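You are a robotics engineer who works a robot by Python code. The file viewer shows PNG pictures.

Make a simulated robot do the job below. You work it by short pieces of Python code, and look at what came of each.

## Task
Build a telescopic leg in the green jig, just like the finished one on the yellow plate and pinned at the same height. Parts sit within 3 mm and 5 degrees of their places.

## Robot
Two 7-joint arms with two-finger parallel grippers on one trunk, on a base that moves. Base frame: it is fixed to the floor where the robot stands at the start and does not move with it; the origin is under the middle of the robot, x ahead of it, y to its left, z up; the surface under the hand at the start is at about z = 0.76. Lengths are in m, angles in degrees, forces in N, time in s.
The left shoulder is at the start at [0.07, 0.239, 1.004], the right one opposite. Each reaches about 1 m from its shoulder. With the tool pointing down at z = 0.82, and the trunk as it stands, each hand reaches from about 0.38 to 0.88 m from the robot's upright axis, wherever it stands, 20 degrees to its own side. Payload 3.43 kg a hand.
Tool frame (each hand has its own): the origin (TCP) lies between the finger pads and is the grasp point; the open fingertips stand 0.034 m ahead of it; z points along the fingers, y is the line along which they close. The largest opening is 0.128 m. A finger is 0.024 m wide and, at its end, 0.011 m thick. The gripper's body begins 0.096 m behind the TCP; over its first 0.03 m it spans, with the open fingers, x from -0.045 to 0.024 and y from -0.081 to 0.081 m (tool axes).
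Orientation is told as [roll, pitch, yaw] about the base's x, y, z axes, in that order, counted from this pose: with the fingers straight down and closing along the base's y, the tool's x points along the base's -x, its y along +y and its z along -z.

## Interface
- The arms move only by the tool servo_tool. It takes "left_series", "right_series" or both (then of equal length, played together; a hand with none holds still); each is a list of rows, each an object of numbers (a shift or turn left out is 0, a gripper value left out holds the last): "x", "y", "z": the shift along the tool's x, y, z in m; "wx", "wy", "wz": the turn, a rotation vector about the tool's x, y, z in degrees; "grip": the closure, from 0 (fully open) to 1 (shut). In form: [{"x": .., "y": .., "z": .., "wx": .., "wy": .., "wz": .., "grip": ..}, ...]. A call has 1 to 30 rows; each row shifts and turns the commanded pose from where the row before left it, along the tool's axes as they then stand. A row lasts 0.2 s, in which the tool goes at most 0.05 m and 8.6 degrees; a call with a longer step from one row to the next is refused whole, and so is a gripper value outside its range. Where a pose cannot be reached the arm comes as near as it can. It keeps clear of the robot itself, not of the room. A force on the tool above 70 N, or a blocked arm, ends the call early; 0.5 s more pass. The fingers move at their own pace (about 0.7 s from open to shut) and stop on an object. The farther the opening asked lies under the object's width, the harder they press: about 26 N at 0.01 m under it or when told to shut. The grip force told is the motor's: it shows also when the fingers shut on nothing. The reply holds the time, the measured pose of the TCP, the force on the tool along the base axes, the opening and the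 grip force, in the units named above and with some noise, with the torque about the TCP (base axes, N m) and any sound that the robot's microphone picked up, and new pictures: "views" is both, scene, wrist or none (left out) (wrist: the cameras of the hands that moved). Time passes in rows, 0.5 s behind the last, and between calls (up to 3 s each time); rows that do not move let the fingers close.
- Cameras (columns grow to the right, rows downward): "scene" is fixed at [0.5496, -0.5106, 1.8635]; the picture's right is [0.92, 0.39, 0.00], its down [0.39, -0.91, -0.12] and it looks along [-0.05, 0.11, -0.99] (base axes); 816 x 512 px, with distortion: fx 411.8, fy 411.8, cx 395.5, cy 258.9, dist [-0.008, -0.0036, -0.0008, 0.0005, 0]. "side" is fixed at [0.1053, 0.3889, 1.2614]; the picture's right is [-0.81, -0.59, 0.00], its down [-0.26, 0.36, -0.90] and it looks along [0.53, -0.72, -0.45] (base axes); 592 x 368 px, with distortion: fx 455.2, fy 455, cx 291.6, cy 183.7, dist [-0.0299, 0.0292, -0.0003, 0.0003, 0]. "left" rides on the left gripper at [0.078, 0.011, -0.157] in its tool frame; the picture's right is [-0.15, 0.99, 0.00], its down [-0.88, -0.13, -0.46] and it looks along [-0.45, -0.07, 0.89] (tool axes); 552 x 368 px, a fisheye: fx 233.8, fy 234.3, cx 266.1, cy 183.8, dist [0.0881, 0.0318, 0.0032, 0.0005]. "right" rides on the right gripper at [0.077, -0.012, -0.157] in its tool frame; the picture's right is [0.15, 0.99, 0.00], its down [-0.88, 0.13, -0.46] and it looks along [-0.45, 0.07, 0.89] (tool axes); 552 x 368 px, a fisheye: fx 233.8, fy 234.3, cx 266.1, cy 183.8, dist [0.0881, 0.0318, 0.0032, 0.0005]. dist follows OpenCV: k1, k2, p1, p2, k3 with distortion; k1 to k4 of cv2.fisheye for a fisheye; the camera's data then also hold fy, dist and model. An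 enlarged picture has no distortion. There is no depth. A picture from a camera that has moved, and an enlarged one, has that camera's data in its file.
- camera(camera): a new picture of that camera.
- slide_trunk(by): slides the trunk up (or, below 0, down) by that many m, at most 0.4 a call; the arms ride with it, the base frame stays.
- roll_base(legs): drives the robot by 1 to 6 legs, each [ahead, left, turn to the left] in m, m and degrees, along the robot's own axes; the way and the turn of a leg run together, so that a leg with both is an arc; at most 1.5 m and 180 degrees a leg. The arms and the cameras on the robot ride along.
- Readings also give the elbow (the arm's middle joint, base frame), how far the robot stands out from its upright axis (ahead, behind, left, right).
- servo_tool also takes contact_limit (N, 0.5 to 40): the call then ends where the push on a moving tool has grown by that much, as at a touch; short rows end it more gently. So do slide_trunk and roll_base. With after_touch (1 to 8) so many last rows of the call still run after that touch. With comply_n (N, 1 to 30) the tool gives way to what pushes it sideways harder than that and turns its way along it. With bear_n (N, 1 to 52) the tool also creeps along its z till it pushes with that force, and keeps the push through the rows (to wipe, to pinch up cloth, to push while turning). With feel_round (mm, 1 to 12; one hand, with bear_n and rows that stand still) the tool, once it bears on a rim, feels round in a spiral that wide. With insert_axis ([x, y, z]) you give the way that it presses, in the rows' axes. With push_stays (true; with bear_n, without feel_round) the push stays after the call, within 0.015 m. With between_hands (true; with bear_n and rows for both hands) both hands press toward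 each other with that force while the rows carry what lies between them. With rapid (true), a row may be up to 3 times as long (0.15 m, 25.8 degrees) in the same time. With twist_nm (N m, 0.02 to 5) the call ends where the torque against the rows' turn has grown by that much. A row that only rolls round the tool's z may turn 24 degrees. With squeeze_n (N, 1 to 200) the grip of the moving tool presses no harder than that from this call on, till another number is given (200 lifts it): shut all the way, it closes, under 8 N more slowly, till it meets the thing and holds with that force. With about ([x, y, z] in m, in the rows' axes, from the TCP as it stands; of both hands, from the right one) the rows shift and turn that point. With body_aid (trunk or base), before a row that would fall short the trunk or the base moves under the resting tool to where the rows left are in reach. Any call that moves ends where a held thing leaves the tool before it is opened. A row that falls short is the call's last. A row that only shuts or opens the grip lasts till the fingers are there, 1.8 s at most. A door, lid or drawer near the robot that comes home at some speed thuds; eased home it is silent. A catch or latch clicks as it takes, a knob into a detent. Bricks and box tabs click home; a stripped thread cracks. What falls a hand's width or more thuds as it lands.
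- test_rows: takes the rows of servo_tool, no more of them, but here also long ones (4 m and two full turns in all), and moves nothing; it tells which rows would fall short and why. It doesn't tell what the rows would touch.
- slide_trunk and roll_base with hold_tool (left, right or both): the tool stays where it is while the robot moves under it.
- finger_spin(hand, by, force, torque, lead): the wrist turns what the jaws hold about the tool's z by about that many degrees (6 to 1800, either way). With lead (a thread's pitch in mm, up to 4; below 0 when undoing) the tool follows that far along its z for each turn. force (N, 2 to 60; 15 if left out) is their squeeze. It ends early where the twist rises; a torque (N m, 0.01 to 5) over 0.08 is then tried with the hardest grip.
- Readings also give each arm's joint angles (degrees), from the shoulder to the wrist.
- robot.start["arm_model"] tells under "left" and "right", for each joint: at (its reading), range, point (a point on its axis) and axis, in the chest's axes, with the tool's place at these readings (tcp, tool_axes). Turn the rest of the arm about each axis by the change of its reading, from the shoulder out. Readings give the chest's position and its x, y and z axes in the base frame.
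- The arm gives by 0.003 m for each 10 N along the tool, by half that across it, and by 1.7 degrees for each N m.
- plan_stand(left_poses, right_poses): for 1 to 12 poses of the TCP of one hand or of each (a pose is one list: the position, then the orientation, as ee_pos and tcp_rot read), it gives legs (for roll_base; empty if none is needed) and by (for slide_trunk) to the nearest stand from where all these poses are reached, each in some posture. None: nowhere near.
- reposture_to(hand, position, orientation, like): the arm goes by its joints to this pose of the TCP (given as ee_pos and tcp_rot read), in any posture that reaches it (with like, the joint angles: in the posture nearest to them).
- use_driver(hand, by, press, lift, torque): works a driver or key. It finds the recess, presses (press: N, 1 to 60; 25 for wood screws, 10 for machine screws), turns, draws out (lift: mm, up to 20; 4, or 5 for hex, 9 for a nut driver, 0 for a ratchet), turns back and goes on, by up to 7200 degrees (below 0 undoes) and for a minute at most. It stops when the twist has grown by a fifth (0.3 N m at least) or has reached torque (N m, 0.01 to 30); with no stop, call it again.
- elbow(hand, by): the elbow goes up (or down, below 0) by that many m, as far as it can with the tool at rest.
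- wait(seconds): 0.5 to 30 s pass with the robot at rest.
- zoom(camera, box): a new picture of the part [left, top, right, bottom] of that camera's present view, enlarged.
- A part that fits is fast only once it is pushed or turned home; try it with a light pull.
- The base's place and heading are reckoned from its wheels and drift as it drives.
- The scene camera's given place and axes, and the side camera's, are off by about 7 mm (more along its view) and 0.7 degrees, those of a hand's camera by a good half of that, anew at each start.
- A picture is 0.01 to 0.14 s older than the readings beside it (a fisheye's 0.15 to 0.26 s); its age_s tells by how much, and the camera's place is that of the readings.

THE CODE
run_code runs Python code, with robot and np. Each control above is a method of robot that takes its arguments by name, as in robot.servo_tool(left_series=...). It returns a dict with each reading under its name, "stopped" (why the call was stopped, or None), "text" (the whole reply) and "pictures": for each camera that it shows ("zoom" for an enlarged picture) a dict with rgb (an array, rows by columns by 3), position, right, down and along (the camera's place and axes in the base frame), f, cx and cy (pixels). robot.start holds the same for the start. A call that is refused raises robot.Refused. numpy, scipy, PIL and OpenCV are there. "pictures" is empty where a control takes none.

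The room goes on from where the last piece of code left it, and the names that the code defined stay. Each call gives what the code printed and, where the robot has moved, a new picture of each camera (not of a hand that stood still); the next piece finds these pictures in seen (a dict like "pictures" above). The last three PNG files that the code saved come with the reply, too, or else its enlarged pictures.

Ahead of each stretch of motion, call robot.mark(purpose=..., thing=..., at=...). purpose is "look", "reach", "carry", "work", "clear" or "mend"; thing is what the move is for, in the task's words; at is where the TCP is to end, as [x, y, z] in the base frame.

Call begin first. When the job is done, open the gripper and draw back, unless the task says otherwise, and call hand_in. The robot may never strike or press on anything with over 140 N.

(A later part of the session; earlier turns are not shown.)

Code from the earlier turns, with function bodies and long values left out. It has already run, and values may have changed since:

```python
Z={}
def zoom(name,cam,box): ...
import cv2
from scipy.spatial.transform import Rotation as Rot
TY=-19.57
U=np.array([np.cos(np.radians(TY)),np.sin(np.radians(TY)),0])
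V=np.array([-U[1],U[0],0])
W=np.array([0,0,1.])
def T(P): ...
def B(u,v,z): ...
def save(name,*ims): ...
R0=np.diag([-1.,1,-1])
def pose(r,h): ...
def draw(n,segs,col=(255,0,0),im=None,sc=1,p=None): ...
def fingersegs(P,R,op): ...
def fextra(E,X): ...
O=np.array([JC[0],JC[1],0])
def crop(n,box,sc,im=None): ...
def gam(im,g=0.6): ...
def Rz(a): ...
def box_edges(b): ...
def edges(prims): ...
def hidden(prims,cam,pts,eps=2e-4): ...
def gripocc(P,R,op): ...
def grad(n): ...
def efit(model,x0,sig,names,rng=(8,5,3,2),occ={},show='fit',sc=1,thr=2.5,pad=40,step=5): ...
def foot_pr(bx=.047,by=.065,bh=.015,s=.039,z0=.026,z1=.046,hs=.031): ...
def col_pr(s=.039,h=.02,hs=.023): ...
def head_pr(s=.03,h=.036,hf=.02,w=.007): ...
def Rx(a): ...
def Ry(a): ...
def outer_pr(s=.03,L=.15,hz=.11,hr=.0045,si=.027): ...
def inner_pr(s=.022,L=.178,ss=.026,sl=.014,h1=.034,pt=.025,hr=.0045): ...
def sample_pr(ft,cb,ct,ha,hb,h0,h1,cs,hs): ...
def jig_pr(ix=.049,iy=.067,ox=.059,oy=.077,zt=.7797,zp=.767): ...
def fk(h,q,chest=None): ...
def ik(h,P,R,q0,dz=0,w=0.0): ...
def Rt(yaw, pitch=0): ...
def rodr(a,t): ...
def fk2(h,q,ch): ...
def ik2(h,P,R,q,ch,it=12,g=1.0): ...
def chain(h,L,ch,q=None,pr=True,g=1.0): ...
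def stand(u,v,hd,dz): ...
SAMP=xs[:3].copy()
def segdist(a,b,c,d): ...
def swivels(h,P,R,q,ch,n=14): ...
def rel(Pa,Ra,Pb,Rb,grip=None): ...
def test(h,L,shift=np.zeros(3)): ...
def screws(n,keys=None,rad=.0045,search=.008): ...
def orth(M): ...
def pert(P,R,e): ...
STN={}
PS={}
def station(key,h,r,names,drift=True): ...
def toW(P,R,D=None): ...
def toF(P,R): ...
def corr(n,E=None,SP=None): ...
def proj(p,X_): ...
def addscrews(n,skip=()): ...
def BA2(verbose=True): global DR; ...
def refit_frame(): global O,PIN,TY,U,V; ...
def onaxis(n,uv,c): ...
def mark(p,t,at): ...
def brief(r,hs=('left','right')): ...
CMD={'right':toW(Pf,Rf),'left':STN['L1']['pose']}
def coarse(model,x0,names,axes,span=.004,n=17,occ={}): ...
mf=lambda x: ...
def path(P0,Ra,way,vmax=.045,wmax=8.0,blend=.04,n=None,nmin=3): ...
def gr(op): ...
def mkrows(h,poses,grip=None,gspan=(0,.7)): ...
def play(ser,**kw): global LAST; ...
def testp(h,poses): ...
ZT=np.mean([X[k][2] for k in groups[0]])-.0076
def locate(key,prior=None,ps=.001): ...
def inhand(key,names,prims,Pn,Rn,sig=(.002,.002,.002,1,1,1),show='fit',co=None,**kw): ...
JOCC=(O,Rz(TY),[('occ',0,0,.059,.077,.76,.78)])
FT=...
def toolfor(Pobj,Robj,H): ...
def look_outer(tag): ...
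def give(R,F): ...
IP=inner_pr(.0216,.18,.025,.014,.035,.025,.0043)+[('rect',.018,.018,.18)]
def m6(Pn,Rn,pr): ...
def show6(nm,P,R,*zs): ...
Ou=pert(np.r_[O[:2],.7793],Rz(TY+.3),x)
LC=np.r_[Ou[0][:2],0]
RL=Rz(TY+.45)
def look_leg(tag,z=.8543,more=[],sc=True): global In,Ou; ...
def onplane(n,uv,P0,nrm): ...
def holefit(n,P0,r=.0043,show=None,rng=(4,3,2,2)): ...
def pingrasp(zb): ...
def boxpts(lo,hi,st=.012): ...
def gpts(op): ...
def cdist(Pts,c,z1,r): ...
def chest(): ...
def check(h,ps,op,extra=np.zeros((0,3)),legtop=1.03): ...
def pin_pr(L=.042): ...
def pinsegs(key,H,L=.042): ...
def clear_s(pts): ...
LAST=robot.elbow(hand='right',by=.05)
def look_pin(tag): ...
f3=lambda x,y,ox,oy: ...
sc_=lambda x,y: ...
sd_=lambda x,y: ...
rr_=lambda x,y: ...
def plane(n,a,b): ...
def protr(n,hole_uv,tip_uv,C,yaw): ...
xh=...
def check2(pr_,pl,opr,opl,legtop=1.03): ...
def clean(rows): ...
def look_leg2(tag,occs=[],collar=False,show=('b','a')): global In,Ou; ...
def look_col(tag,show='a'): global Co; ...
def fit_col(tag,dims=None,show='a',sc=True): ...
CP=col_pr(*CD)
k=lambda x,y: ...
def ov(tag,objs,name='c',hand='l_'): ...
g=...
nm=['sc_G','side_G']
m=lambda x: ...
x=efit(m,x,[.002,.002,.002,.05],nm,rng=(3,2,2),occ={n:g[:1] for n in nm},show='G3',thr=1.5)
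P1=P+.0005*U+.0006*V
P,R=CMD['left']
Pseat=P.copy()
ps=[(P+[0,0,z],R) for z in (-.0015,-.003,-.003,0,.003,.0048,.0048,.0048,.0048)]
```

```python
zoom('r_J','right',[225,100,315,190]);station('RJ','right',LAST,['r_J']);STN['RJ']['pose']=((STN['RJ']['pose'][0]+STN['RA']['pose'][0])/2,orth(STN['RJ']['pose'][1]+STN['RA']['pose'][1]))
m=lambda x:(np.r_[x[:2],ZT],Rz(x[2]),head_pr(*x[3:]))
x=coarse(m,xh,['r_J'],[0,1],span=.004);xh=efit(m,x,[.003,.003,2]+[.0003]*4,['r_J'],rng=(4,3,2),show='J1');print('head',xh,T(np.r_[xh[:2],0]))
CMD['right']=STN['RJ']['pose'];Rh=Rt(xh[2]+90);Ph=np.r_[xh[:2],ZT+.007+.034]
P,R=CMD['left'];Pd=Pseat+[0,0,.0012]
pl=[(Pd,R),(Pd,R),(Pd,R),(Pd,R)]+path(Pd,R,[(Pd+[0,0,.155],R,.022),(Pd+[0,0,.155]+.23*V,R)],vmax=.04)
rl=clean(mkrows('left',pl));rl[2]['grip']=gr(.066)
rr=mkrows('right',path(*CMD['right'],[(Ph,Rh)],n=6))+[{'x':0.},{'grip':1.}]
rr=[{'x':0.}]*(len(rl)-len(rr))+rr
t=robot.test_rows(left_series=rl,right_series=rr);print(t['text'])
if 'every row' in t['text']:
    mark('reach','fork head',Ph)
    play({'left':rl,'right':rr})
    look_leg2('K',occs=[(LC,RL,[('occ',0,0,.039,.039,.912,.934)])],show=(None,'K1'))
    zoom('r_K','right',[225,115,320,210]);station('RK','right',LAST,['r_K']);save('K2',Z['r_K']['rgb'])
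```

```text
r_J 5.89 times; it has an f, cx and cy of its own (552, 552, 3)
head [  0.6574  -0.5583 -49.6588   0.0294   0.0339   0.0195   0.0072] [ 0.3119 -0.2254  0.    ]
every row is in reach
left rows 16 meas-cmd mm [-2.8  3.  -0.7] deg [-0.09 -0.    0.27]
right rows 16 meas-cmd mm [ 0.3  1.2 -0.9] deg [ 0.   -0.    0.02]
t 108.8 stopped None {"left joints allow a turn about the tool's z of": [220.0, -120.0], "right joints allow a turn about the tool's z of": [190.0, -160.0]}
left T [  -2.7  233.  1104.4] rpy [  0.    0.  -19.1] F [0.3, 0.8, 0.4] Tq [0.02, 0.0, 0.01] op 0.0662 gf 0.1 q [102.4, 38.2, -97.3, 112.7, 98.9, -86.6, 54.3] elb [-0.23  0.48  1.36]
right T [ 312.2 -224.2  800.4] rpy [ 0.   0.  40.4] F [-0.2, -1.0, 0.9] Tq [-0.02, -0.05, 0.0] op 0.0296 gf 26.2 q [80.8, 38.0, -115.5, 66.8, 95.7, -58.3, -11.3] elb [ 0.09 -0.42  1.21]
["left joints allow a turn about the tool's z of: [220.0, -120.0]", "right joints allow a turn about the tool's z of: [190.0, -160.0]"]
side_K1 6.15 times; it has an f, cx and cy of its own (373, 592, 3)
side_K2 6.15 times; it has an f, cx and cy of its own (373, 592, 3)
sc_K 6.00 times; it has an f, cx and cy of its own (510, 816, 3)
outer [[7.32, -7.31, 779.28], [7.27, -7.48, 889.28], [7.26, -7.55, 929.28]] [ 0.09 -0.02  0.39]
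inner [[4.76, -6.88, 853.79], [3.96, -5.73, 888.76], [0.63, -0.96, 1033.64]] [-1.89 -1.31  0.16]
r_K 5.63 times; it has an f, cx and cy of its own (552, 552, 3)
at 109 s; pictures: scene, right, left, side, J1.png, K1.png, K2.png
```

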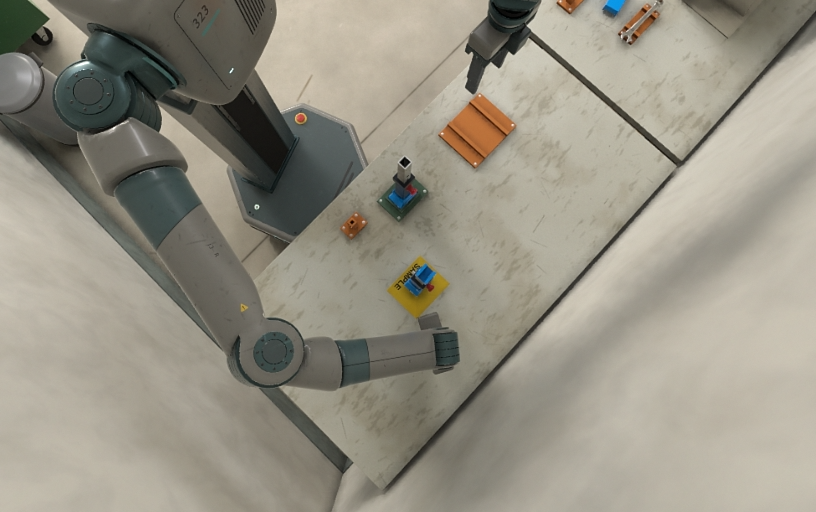

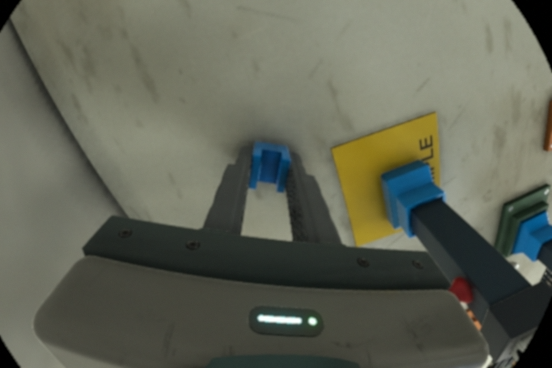

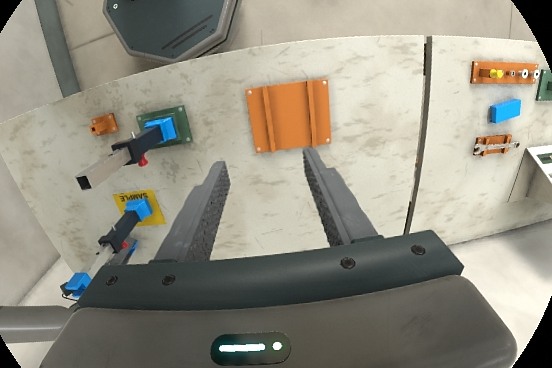

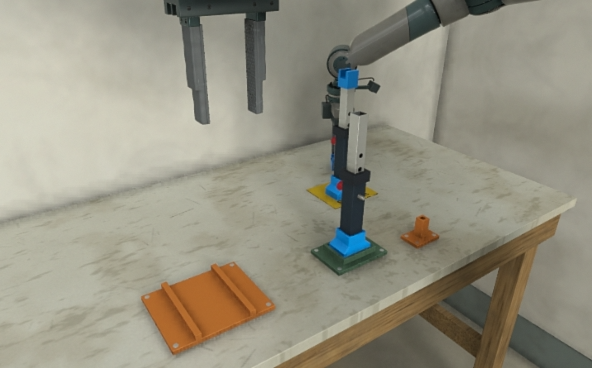

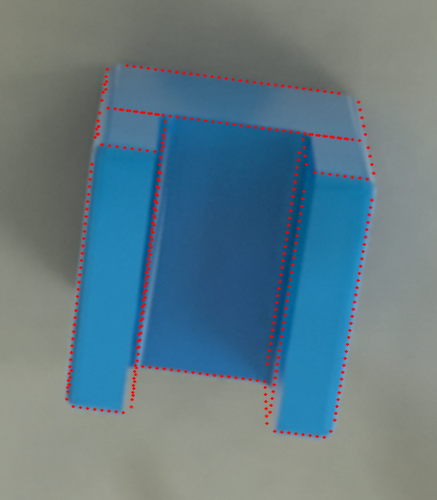

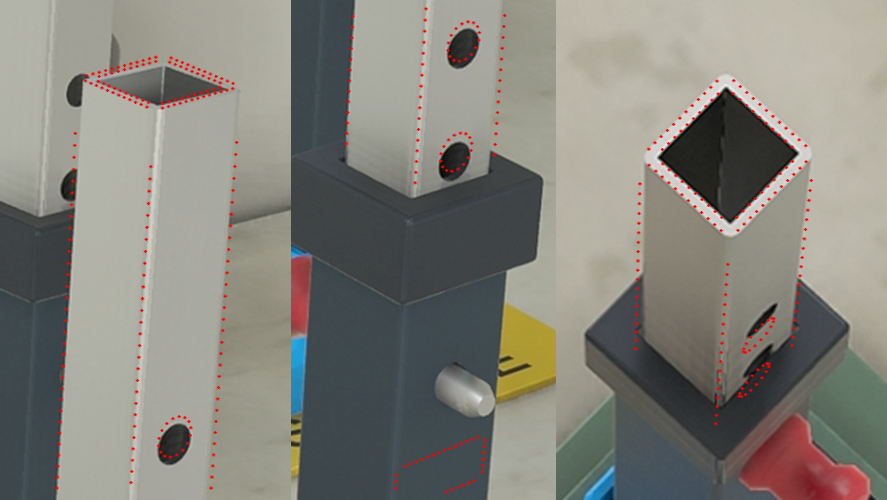

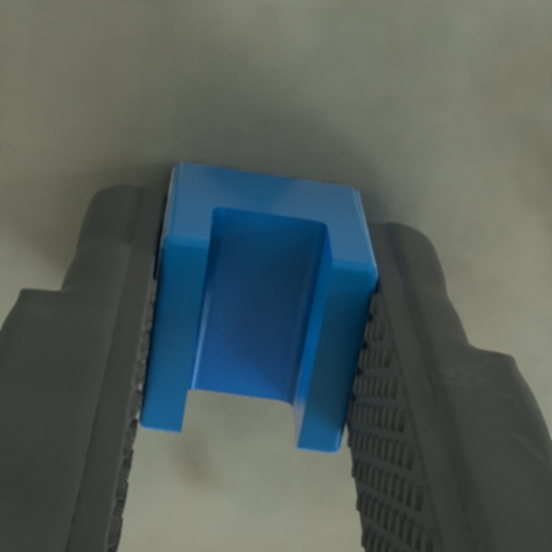

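```python
zoom('l_K','left',[60,105,200,205]);station('LK','left',LAST,['l_K']);zoom('l_K2','left',[130,70,340,170]);PS['l_K2']='LK';locate('LK')
nm=['side_K1','side_K2','sc_K','l_K'];oc={n:[(LC,RL,[('occ',0,0,.039,.039,.78,.934)])] for n in nm}
def m(x):
    p,r=pert(B(0,-.0005,1.0333),Rz(TY),x);return p-r[:,2]*.18,r,IP
x=efit(m,np.zeros(6),[.001,.001,.001,.5,.5,.5],nm,rng=(4,3,2),occ=oc,show='K1',sc=.8);In=m(x)[:2];show6('inner',*In,0,.035,.18)
HP=head_pr(.0295,.0345,.02,.007)
P,R=STN['RK']['pose'];Rhn=R0@Rz(-90)
x=efit(lambda x:(P+R@x,R@Rhn,HP),[0,0,.0408],[.001,.001,.0004],['r_K'],rng=(4,3,2),occ={'r_K':[gripocc(P,R,.03)]},show=None);Hh=(x,Rhn);print(x*1000)
TOP=In[0]+In[1][:,2]*.18;Pe,Re=toolfor(TOP+[0,0,.006],Rz(TY),Hh);P0,Ra=CMD['right']
ps=path(P0,Ra,[(P0+[0,0,.09]-.01*V,Ra,.05),(B(.16,-.24,1.04),Rt(TY+75),.08),(Pe+[0,0,.024]-.004*V,Re,.02),(Pe,Re)],vmax=.033)
check('right',ps,.03,boxpts((-.015,-.015,.006),(.015,.015,.041)),legtop=1.015)
t=robot.test_rows(right_series=mkrows('right',ps+[(Pe-[0,0,.03],Re)]));print(len(ps),t['text'])
```

```text
l_K 2.90 times; it has an f, cx and cy of its own (552, 552, 3)
l_K2 2.32 times; it has an f, cx and cy of its own (552, 552, 3)
LK ['J1', 'J2', 'J4', 'P1', 'P2', 'P3', 'P4', 'J1', 'J2', 'J4', 'R1', 'R2', 'R3', 'R4'] res [-0.2 -0.1 -0.   0.1 -0.1  0.   0.2  0.6  0.1 -0.2 -2.  -3.9  0.8  0.   0.   0.2  0.   0.1  0.1  0.4  0.4 -0.1 -0.1  0.4  0.  -0.  -0.4 -0. ] T [  -0.9  230.3 1104.9] [ -0.04  -0.01 -19.27] vs cmd [-1.   0.2 -0.2]
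inner [[-0.22, -0.65, 853.01], [-0.11, -0.65, 888.01], [0.33, -0.66, 1033.01]] [0.01 0.17 1.77]
[-0.3674 -0.1833 42.6837]
[ 0.312 -0.227  0.816] sample 51 leg 291 other 424 forearm 87 [  82.   39. -115.   68.   96.  -60.  -11.] 0.0 [ 0.09 -0.43  1.22]
[ 0.312 -0.23   0.844] sample 52 leg 292 other 420 forearm 93 [  84.   41. -114.   71.   95.  -62.  -10.] 0.0 [ 0.09 -0.44  1.23]
[ 0.308 -0.233  0.874] sample 50 leg 290 other 415 forearm 101 [  87.   43. -114.   75.   95.  -65.   -9.] 0.0 [ 0.09 -0.45  1.25]
[ 0.296 -0.235  0.901] sample 41 leg 280 other 408 forearm 108 [  90.   45. -113.   80.   94.  -67.   -8.] 0.0 [ 0.09 -0.47  1.27]
[ 0.277 -0.236  0.925] sample 23 leg 264 other 397 forearm 115 [  92.   47. -113.   86.   93.  -69.   -6.] 0.0 [ 0.08 -0.48  1.28]
[ 0.255 -0.237  0.947] sample 6 leg 247 other 380 forearm 124 [  95.   50. -113.   92.   92.  -71.   -5.] 0.0 [ 0.07 -0.5   1.29]
[ 0.232 -0.238  0.97 ] sample 16 leg 233 other 367 forearm 138 [  97.   52. -112.   98.   92.  -73.   -3.] 0.0 [ 0.06 -0.51  1.3 ]
[ 0.209 -0.238  0.992] sample 39 leg 222 other 353 forearm 156 [  99.   54. -112.  103.   92.  -75.   -2.] 0.0 [ 0.06 -0.53  1.31]
[ 0.187 -0.234  1.012] sample 49 leg 213 other 336 forearm 173 [ 101.   55. -111.  108.   93.  -77.   -1.] 0.0 [ 0.05 -0.53  1.32]
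[ 0.166 -0.225  1.028] sample 46 leg 203 other 317 forearm 185 [ 103.   55. -110.  112.   93.  -78.    0.] 0.0 [ 0.05 -0.54  1.33]
[ 0.147 -0.211  1.042] sample 37 leg 191 other 296 forearm 196 [ 104.   54. -109.  115.   94.  -80.    3.] 0.0 [ 0.05 -0.53  1.34]
[ 0.128 -0.191  1.053] sample 26 leg 175 other 272 forearm 206 [ 104.   52. -108.  118.   95.  -80.    5.] 0.0 [ 0.06 -0.52  1.34]
[ 0.11  -0.167  1.06 ] sample 23 leg 146 other 243 forearm 215 [ 105.   49. -107.  120.   96.  -80.    8.] 0.0 [ 0.07 -0.5   1.35]
[ 0.093 -0.141  1.068] sample 37 leg 117 other 215 forearm 227 [ 105.   46. -106.  121.   96.  -80.   11.] 0.0 [ 0.08 -0.47  1.36]
[ 0.075 -0.116  1.075] sample 58 leg 89 other 188 forearm 240 [ 106.   42. -105.  122.   97.  -80.   14.] 0.0 [ 0.08 -0.45  1.36]
[ 0.058 -0.09   1.082] sample 81 leg 63 other 163 forearm 255 [ 106.   39. -104.  122.   98.  -80.   17.] 0.0 [ 0.09 -0.42  1.37]
[ 0.04  -0.064  1.089] sample 108 leg 42 other 138 forearm 270 [ 106.   35. -103.  122.  100.  -80.   19.] 0.0 [ 0.1  -0.39  1.38]
[ 0.023 -0.039  1.096] sample 137 leg 25 other 112 forearm 283 [ 107.   31. -102.  122.  101.  -80.   21.] 0.0 [ 0.1  -0.36  1.39]
[ 0.006 -0.014  1.102] sample 166 leg 24 other 89 forearm 294 [ 107.   26. -101.  121.  102.  -79.   22.] 0.0 [ 0.1  -0.33  1.39]
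[ 0.    -0.003  1.092] sample 175 leg 14 other 78 forearm 288 [ 106.   25. -101.  121.  101.  -79.   23.] 0.0 [ 0.1  -0.32  1.39]
[ 0.    -0.001  1.082] sample 176 leg 4 other 77 forearm 280 [ 105.   24. -102.  121.   99.  -78.   24.] 0.0 [ 0.1  -0.32  1.38]
21 every row is in reach
at 109 s; pictures: scene, side, K1.png
```

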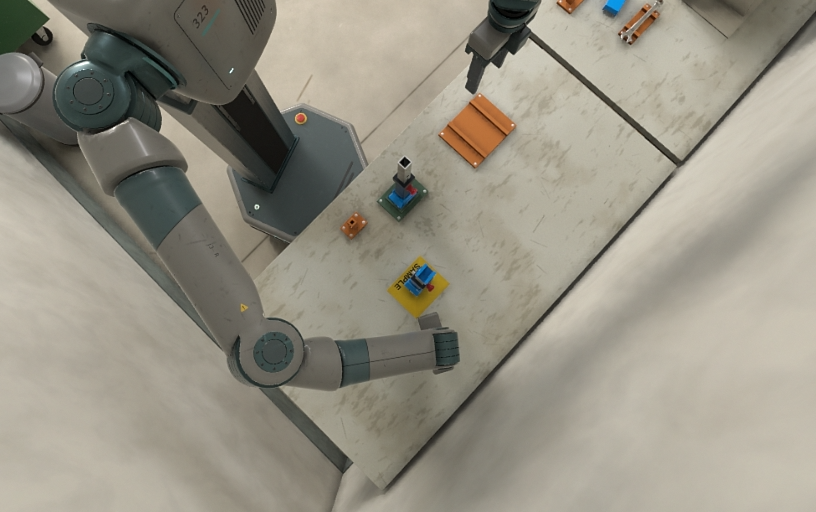

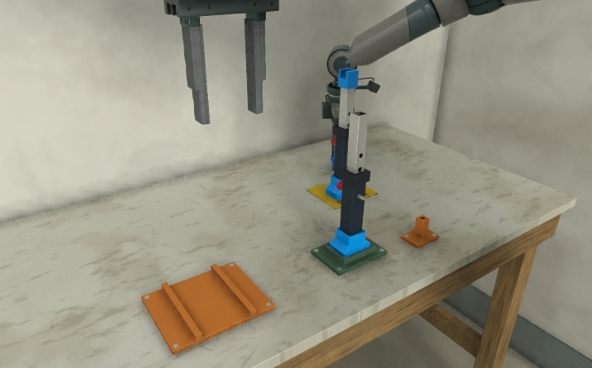

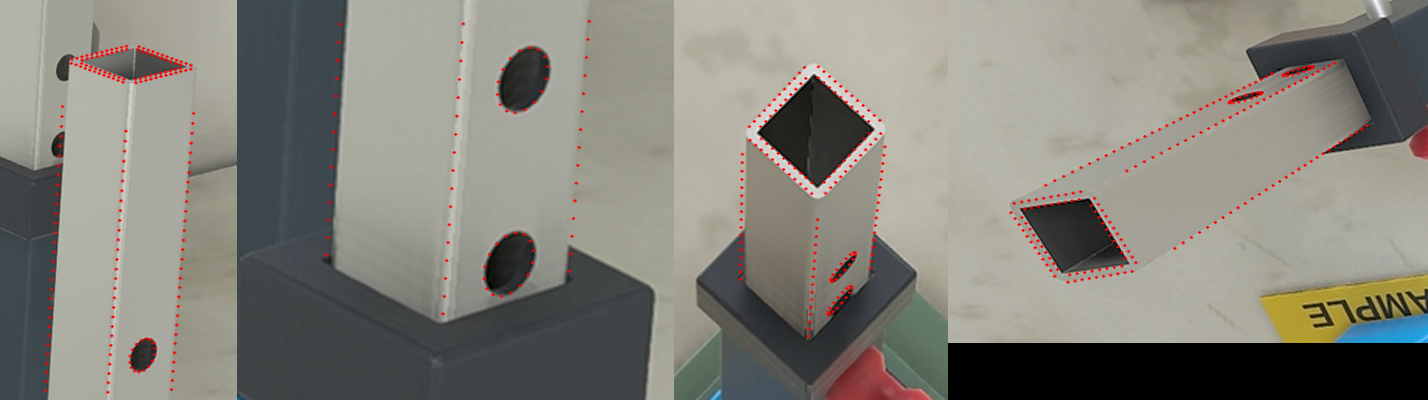

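```python
Hh=(np.array([.0003,0,.041]),Rhn);Pe,Re=toolfor(TOP+[0,0,.006],Rz(TY+.3),Hh)
ps=path(P0,Ra,[(P0+[0,0,.17]-.03*V,Ra,.07),(B(.115,-.255,1.06),Rt(TY+78),.08),(Pe+[0,0,.024]-.004*V,Re,.02),(Pe,Re)],vmax=.033)
G=np.vstack([gpts(.03),boxpts((-.015,-.015,.006),(.015,.015,.041))]);cl=min(cdist(G@R.T+P,SAMP,1.035,.027) for P,R in ps)
t=robot.test_rows(right_series=mkrows('right',ps+[(Pe-[0,0,.03],Re)]));print(len(ps),cl,t['text'])
def look_head(tag):
    global He
    zoom('r_'+tag,'right',[225,115,320,210]);zoom('r_'+tag+'2','right',[200,20,380,200]);station('R'+tag,'right',LAST,['r_'+tag,'r_'+tag+'2']);P,R=locate('R'+tag,CMD['right'],ps=.003)
    zoom('side_'+tag,'side',[312,80,408,140]);zoom('sc_'+tag,'scene',[337,120,473,205]);zoom('l_'+tag,'left',[52,160,112,215]);PS['l_'+tag]='LK'
    He=(P+R@Hh[0],R@Hh[1]);show6('head by hand cam',*He,0,.0345)
    ims=[]
    for n,k in (('r_',1.4),('side_',2),('l_',1.4),('sc_',1.6)):
        im=gam(cv2.resize(Z[n+tag]['rgb'],None,fx=k,fy=k,interpolation=cv2.INTER_CUBIC),.8)
        for (p,r,pr),col in zip([(*He,HP),(*In,[('box',0,0,.0216,.0216,.08,.18)])],[(255,255,0),(255,0,0)]): im=draw(n+tag,[(p+r@a,p+r@b) for a,b in edges(pr)],col=col,im=im,sc=k)
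        ims.append(im)
    save(tag+'1',ims[0][:,100:650],ims[1][:,350:850]);save(tag+'2',ims[2],ims[3][:,400:900])
if cl>.04 and 'every row' in t['text']:
    mark('carry','fork head',Pe-[0,0,.02])
    play({'right':mkrows('right',ps)});look_head('M')
```

```text
23 0.04740877204830918 every row is in reach
right rows 23 meas-cmd mm [ 0.2  3.2 -1.6] deg [-0.1  -0.   -0.04]
t 114.6 stopped None {"right joints allow a turn about the tool's z of": [170.0, -190.0]}
right T [   0.6    2.8 1078.4] rpy [ 0.   0.1 70.8] F [-0.8, 0.3, -0.2] Tq [0.0, 0.02, 0.0] op 0.0296 gf 26.2 q [108.6, 23.0, -106.7, 120.6, 100.3, -73.7, 23.0] elb [ 0.09 -0.31  1.4 ]
["right joints allow a turn about the tool's z of: [170.0, -190.0]"]
r_M 5.63 times; it has an f, cx and cy of its own (552, 552, 3)
r_M2 2.59 times; it has an f, cx and cy of its own (552, 552, 3)
RM ['J2', 'R4', 'J2', 'J3', 'J4', 'P1', 'P2', 'P3', 'P4'] res [-0.2  0.4 -0.  -0.1  0.2  0.4  0.3  0.3  0.  -0.   0.1 -0.6 -0.2 -0.5 -0.1  0.2  0.4 -0.2] T [  -0.5    1.  1079.8] [ 0.01  0.17 70.79] vs cmd [-0.8  1.3 -0.2]
side_M 6.15 times; it has an f, cx and cy of its own (373, 592, 3)
sc_M 5.99 times; it has an f, cx and cy of its own (510, 816, 3)
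l_M 5.86 times; it has an f, cx and cy of its own (552, 552, 3)
head by hand cam [[-0.51, 0.56, 1038.82], [-0.5, 0.67, 1073.32]] [-0.17  0.01  0.3 ]
at 115 s; pictures: scene, right, side, M1.png, M2.png
```

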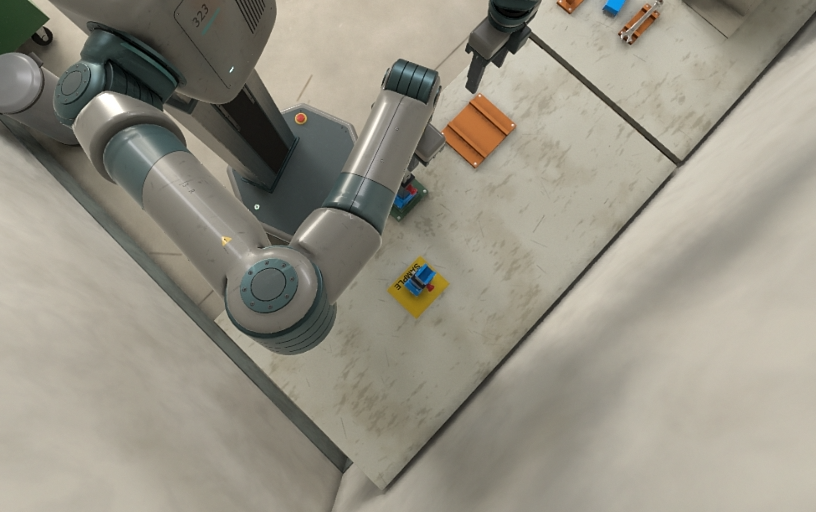

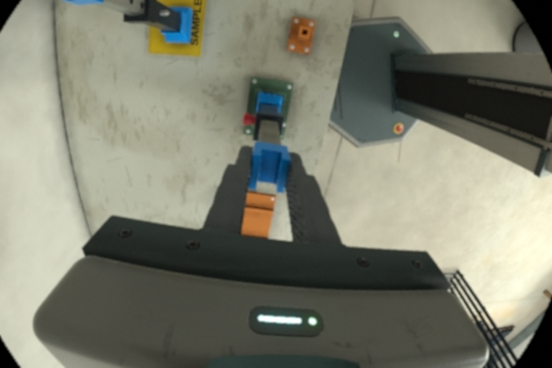

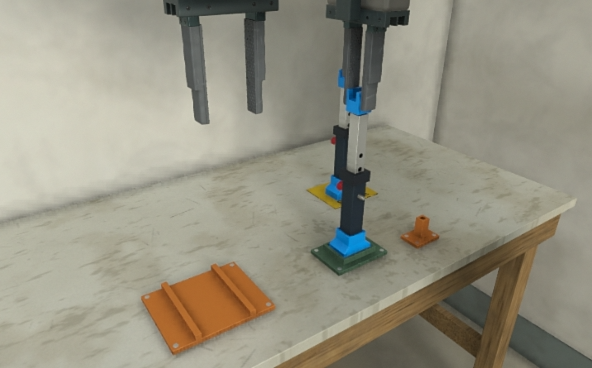

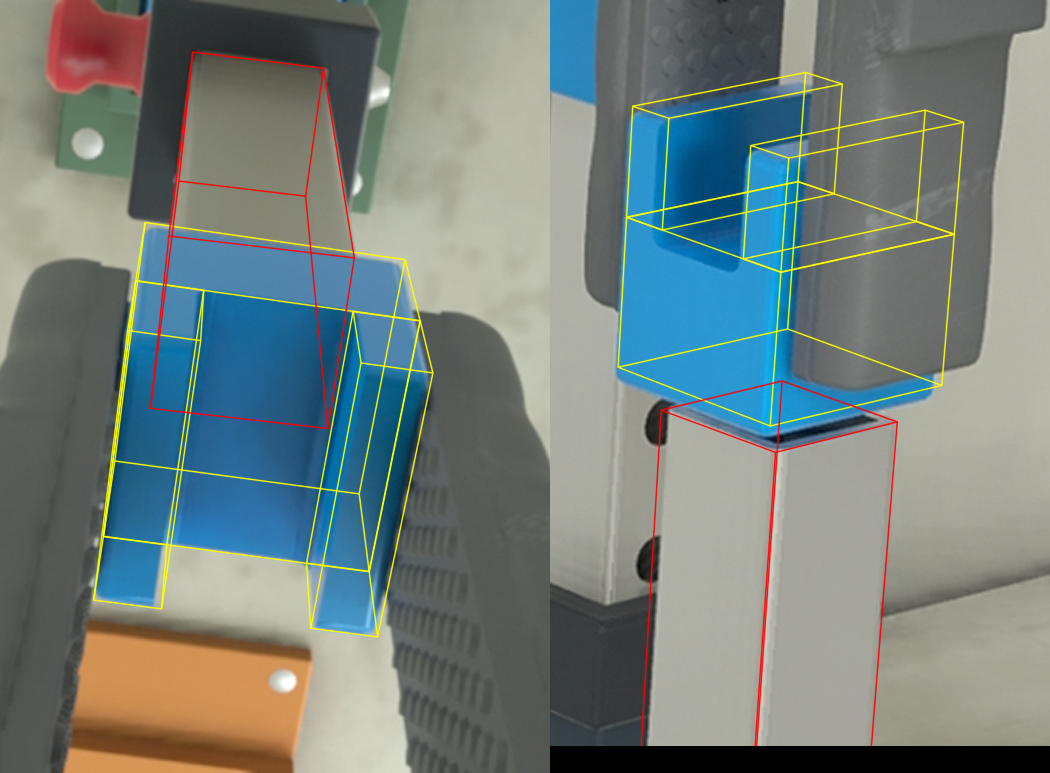

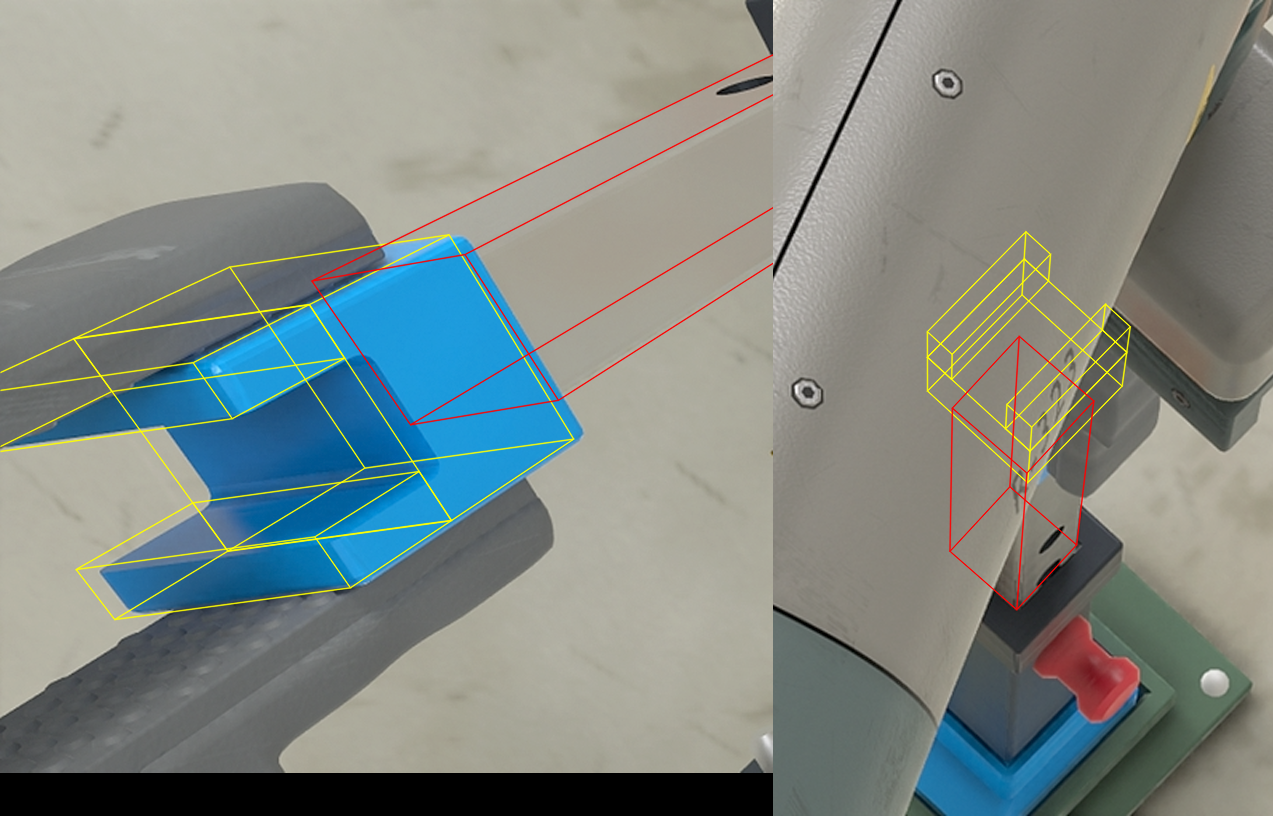

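```python
x=efit(lambda x:(x[:3],Rz(x[3]),[('rect',x[4],x[4],0)]),[*TOP,TY+.5,.0177],[.001,.001,.001,2,.0005],['sc_K','l_K','side_K1'],rng=(2,1.5,1.5),step=2,show=None);print('bore',T(x[:3])*1000,x[3]-TY,x[4]);xb=x
nm=['r_M','side_M','l_M'];P,R=STN['RM']['pose'];oc={n:[gripocc(P,R,.03)] for n in nm}
m=lambda x:(x[:3],R@Hh[1],head_pr(*x[3:]))
x=coarse(m,[*He[0],.0295,.0345,.019,.007],nm,[0,1,2],span=.002,n=9,occ=oc);x=efit(m,x,[.001]*3+[.0005]*4,nm,rng=(4,3,2),occ=oc,show='N1');print('head',T(x[:3])*1000,x[3:]);xH=x
```

```text
bore [   0.4201   -0.5907 1032.9049] 0.25694304210636787 0.017723041987117254
head [  -0.1827    1.2601 1037.5775] [0.0295 0.0345 0.0192 0.0067]
at 115 s; pictures: N1.png
```

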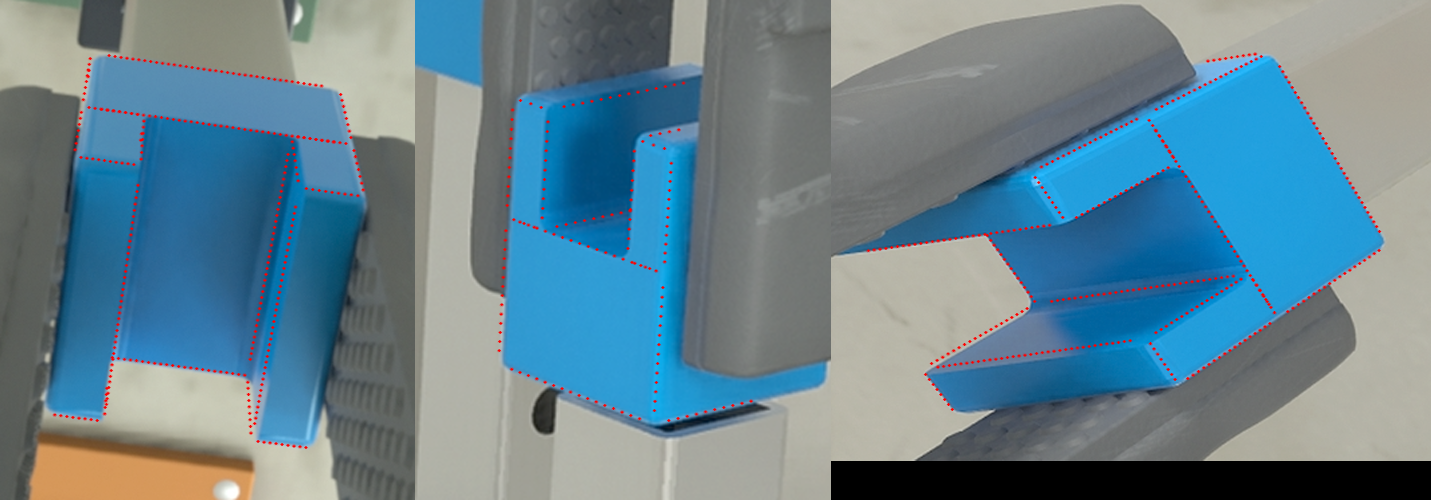

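```python
P,R=STN['RM']['pose'];CMD['right']=(P,R);Hh=(R.T@(xH[:3]-P),Hh[1]);HP=head_pr(*xH[3:])
P1=P+.0006*U-.002*V
ps=[(P1-[0,0,z],R) for z in (.001,.0025,.004,.006,.008,.011,.014,.017,.019,.0205,.022)]
mark('work','fork head',P1-[0,0,.0186])
play({'right':mkrows('right',ps)},contact_limit=10);look_head('O')
```

```text
right rows 11 meas-cmd mm [ 1.5 -0.1 19. ] deg [ 0.07  0.09 -0.03]
t 116.5 stopped stopped in row 7 (right hand): the force on the tool changed by as much as was asked; the commanded pose now lies on the row's line, as far along as the tool got {"right joints allow a turn about the tool's z of": [170.0, -190.0], 'stopped in row 7 (right hand)': "the force on the tool changed by as much as was asked; the commanded pose now lies on the row's line, as far along as the tool got"}
right T [   1.6   -1.1 1076.8] rpy [ 0.1  0.1 70.8] F [0.5, 0.2, 1.1] Tq [0.03, 0.03, 0.02] op 0.0296 gf 26.1 q [108.2, 23.6, -106.8, 120.8, 99.9, -73.7, 22.8] elb [ 0.1  -0.31  1.4 ]
["right joints allow a turn about the tool's z of: [170.0, -190.0]", "stopped in row 7 (right hand): the force on the tool changed by as much as was asked; the commanded pose now lies on the row's line, as far along as the tool got"]
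r_O 5.63 times; it has an f, cx and cy of its own (552, 552, 3)
r_O2 2.59 times; it has an f, cx and cy of its own (552, 552, 3)
RO ['J2', 'R4', 'J2', 'J3', 'J4', 'P1', 'P2', 'P3', 'P4'] res [-0.1 -0.2 -0.1  0.4 -0.2  0.1  0.9  0.2  0.2 -0.6 -0.2 -0.5  0.2 -0.7 -0.3  0.6 -0.2  0.3] T [   2.4   -2.4 1076. ] [ 0.05  0.11 70.76] vs cmd [ 2.3 -1.4 18.2]
side_O 6.15 times; it has an f, cx and cy of its own (373, 592, 3)
sc_O 5.99 times; it has an f, cx and cy of its own (510, 816, 3)
l_O 5.86 times; it has an f, cx and cy of its own (552, 552, 3)
head by hand cam [[2.66, -2.05, 1033.78], [2.69, -1.98, 1068.28]] [-0.11  0.05  0.27]
at 117 s; pictures: scene, right, side, O1.png, O2.png
```

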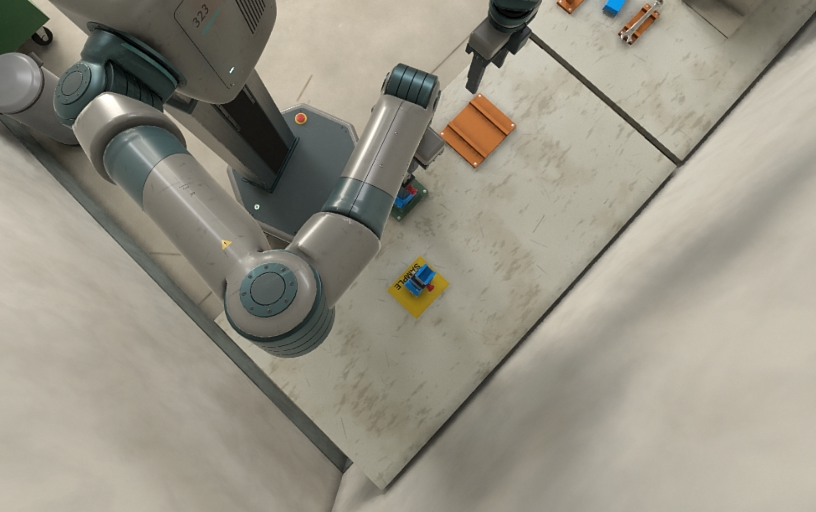

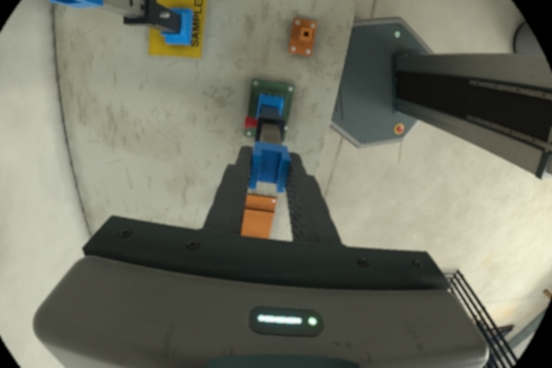

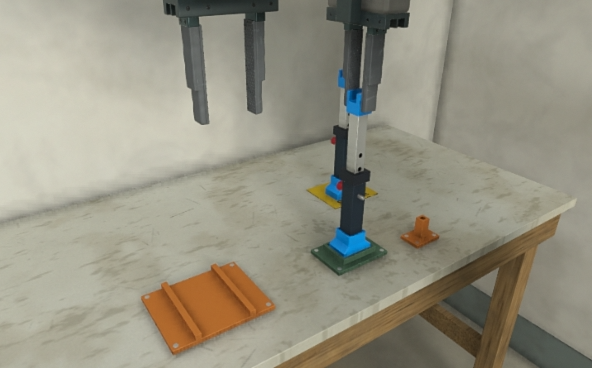

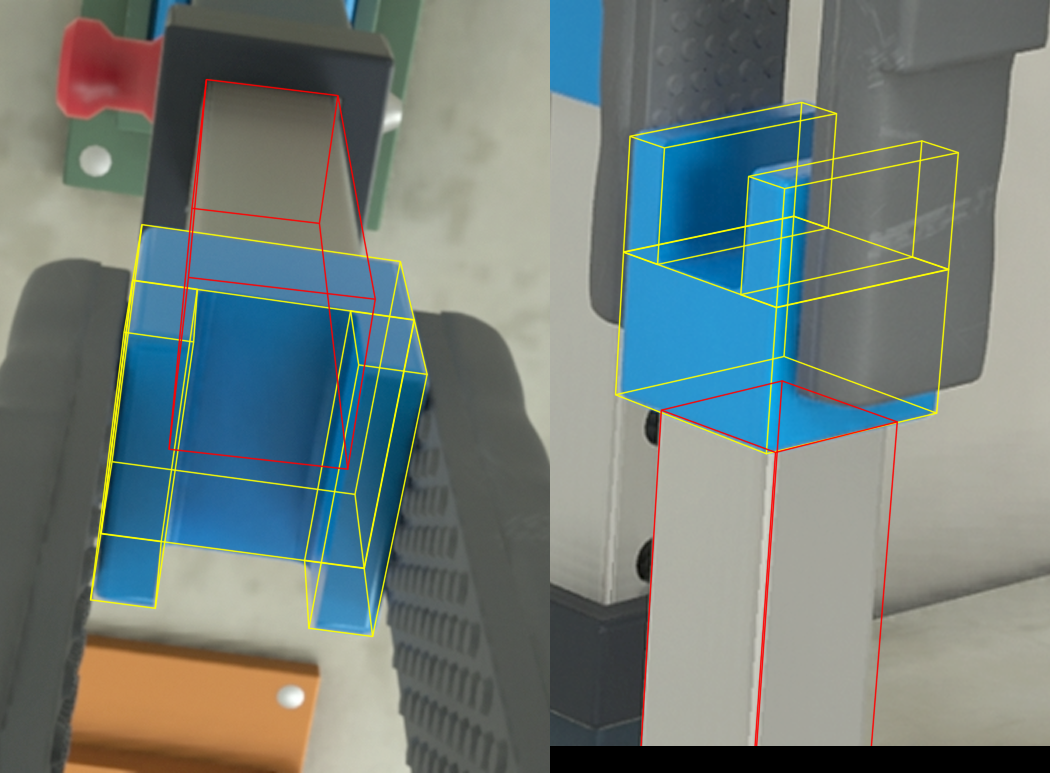

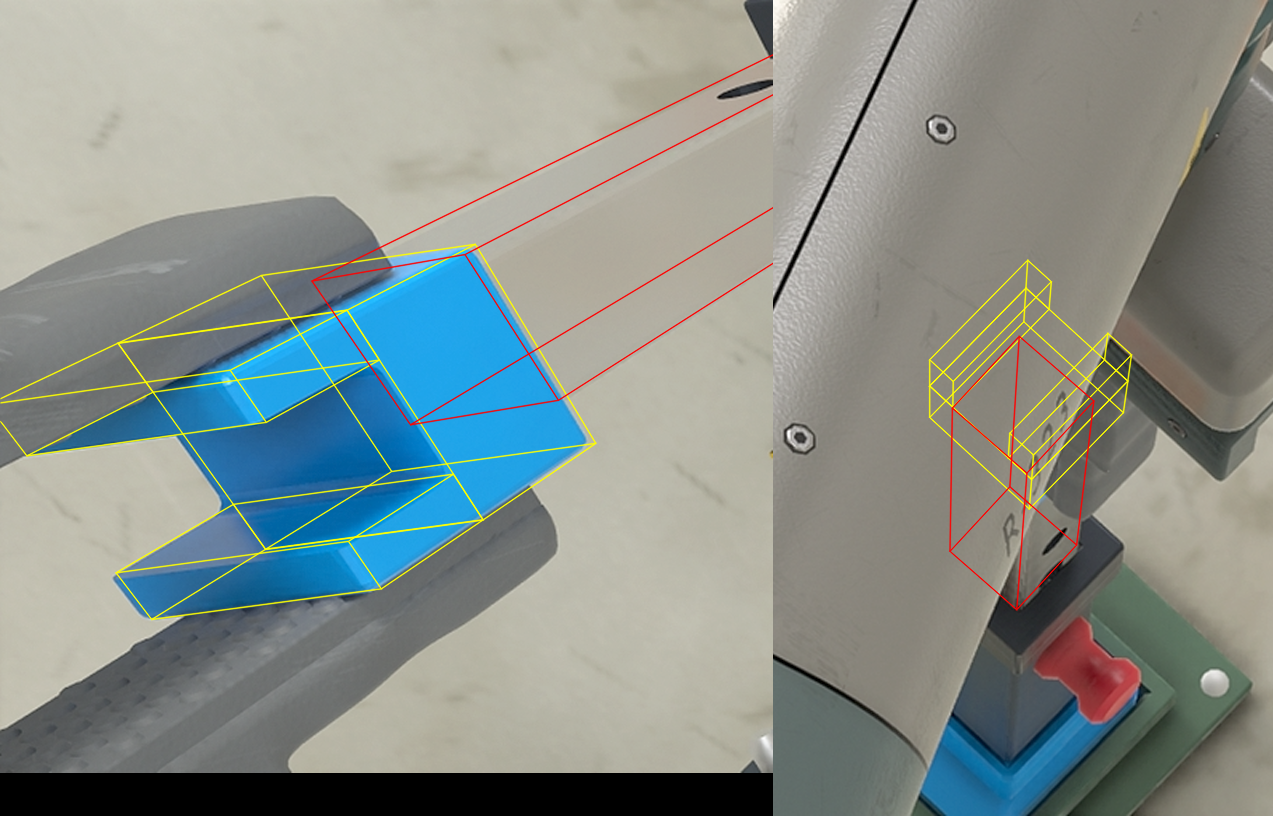

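```python
def fit_head(tag):
    global xH,In
    nm=['r_'+tag,'side_'+tag,'l_'+tag];P,R=STN['R'+tag]['pose'];oc={n:[gripocc(P,R,.03)] for n in nm}
    m=lambda x:(x[:3],R@Hh[1],HP)
    x=coarse(m,He[0],nm,[0,1,2],span=.0015,n=7,occ=oc);x=efit(m,x,[.001]*3,nm,rng=(4,3,2),occ=oc,show=None);print('head',T(x)*1000);xH=x
    oc={n:oc[n]+[(x,R@Hh[1],[('occ',0,0,.031,.031,-.001,.035)]),(LC,RL,[('occ',0,0,.039,.039,.78,.934)])] for n in nm};base=B(0,-.0006,.90)
    def m(y):
        tp=B(y[0],y[1],1.033);r=Rot.from_rotvec(np.cross([0,0,1],(tp-base)/.133)).as_matrix()@Rz(TY+.26);return tp-r[:,2]*.18,r,[('box',0,0,.0210,.0210,.08,.18)]
    y=coarse(m,[.0004,-.0006],nm,[0,1],span=.002,n=9,occ=oc);y=efit(m,y,[.002]*2,nm,rng=(3,2,2),occ=oc,show=tag+'3',sc=.8);print('tube top',y*1000);return x,B(*y,1.033)
xh_,tp=fit_head('O')
```

```text
head [   2.5581   -2.2719 1034.2756]
tube top [ 0.9116 -0.3305]
at 117 s; pictures: O3.png
```

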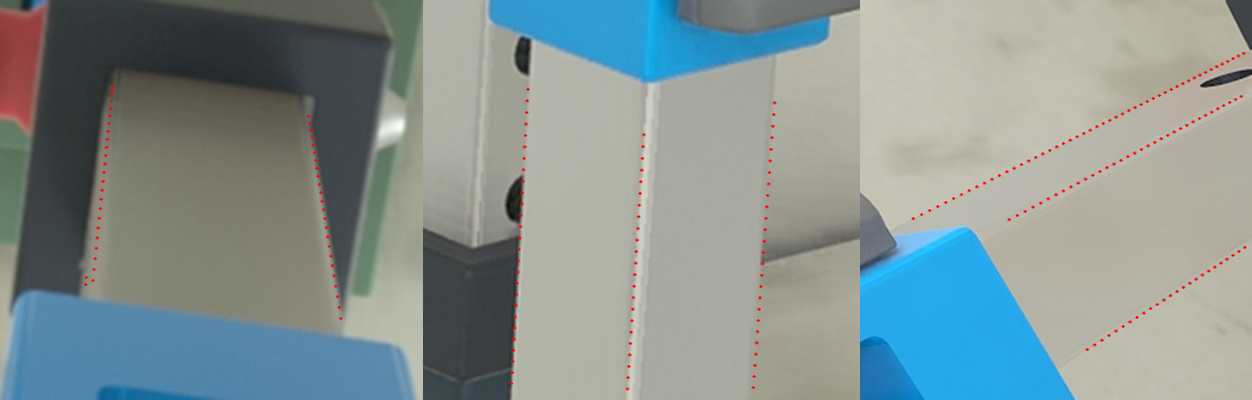

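```python
P,R=STN['RO']['pose'];P=P+xh_-(P+R@Hh[0]);CMD['right']=(P,R)
d=-.0015*U+.0017*V-.0007*W
play({'right':mkrows('right',[(P+d*s,R) for s in (.4,.8,1)])});look_head('P');xh_,tp=fit_head('P')
```

```text
right rows 3 meas-cmd mm [-0.2  1.7 -0.6] deg [ 0.11 -0.15 -0.11]
t 117.3 stopped None {"right joints allow a turn about the tool's z of": [170.0, -190.0]}
right T [   0.5    0.8 1075.2] rpy [-0.1  0.  70.7] F [-0.1, -0.7, 4.4] Tq [0.03, -0.02, -0.01] op 0.0296 gf 26.3 q [108.2, 23.3, -106.8, 120.9, 99.6, -73.7, 23.3] elb [ 0.09 -0.31  1.4 ]
["right joints allow a turn about the tool's z of: [170.0, -190.0]"]
r_P 5.63 times; it has an f, cx and cy of its own (552, 552, 3)
r_P2 2.59 times; it has an f, cx and cy of its own (552, 552, 3)
RP ['J2', 'R4', 'J2', 'J3', 'J4', 'P1', 'P2', 'P3', 'P4'] res [-0.1  0.2 -0.1  0.   0.2  0.5  0.3  0.3  0.1 -0.1 -0.  -0.5  0.2 -0.6 -0.3 -0.2 -0.1  0. ] T [   0.9   -2.8 1075.7] [-0.11  0.08 70.75] vs cmd [ 0.2 -1.9 -0.1]
side_P 6.15 times; it has an f, cx and cy of its own (373, 592, 3)
sc_P 5.99 times; it has an f, cx and cy of its own (510, 816, 3)
l_P 5.86 times; it has an f, cx and cy of its own (552, 552, 3)
head by hand cam [[1.34, -2.43, 1033.51], [1.28, -2.38, 1068.01]] [-0.08 -0.11  0.25]
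head [   1.3683   -2.252  1033.1418]
tube top [ 1.1026 -1.1524]
at 117 s; pictures: scene, side, P1.png, P2.png, P3.png
```

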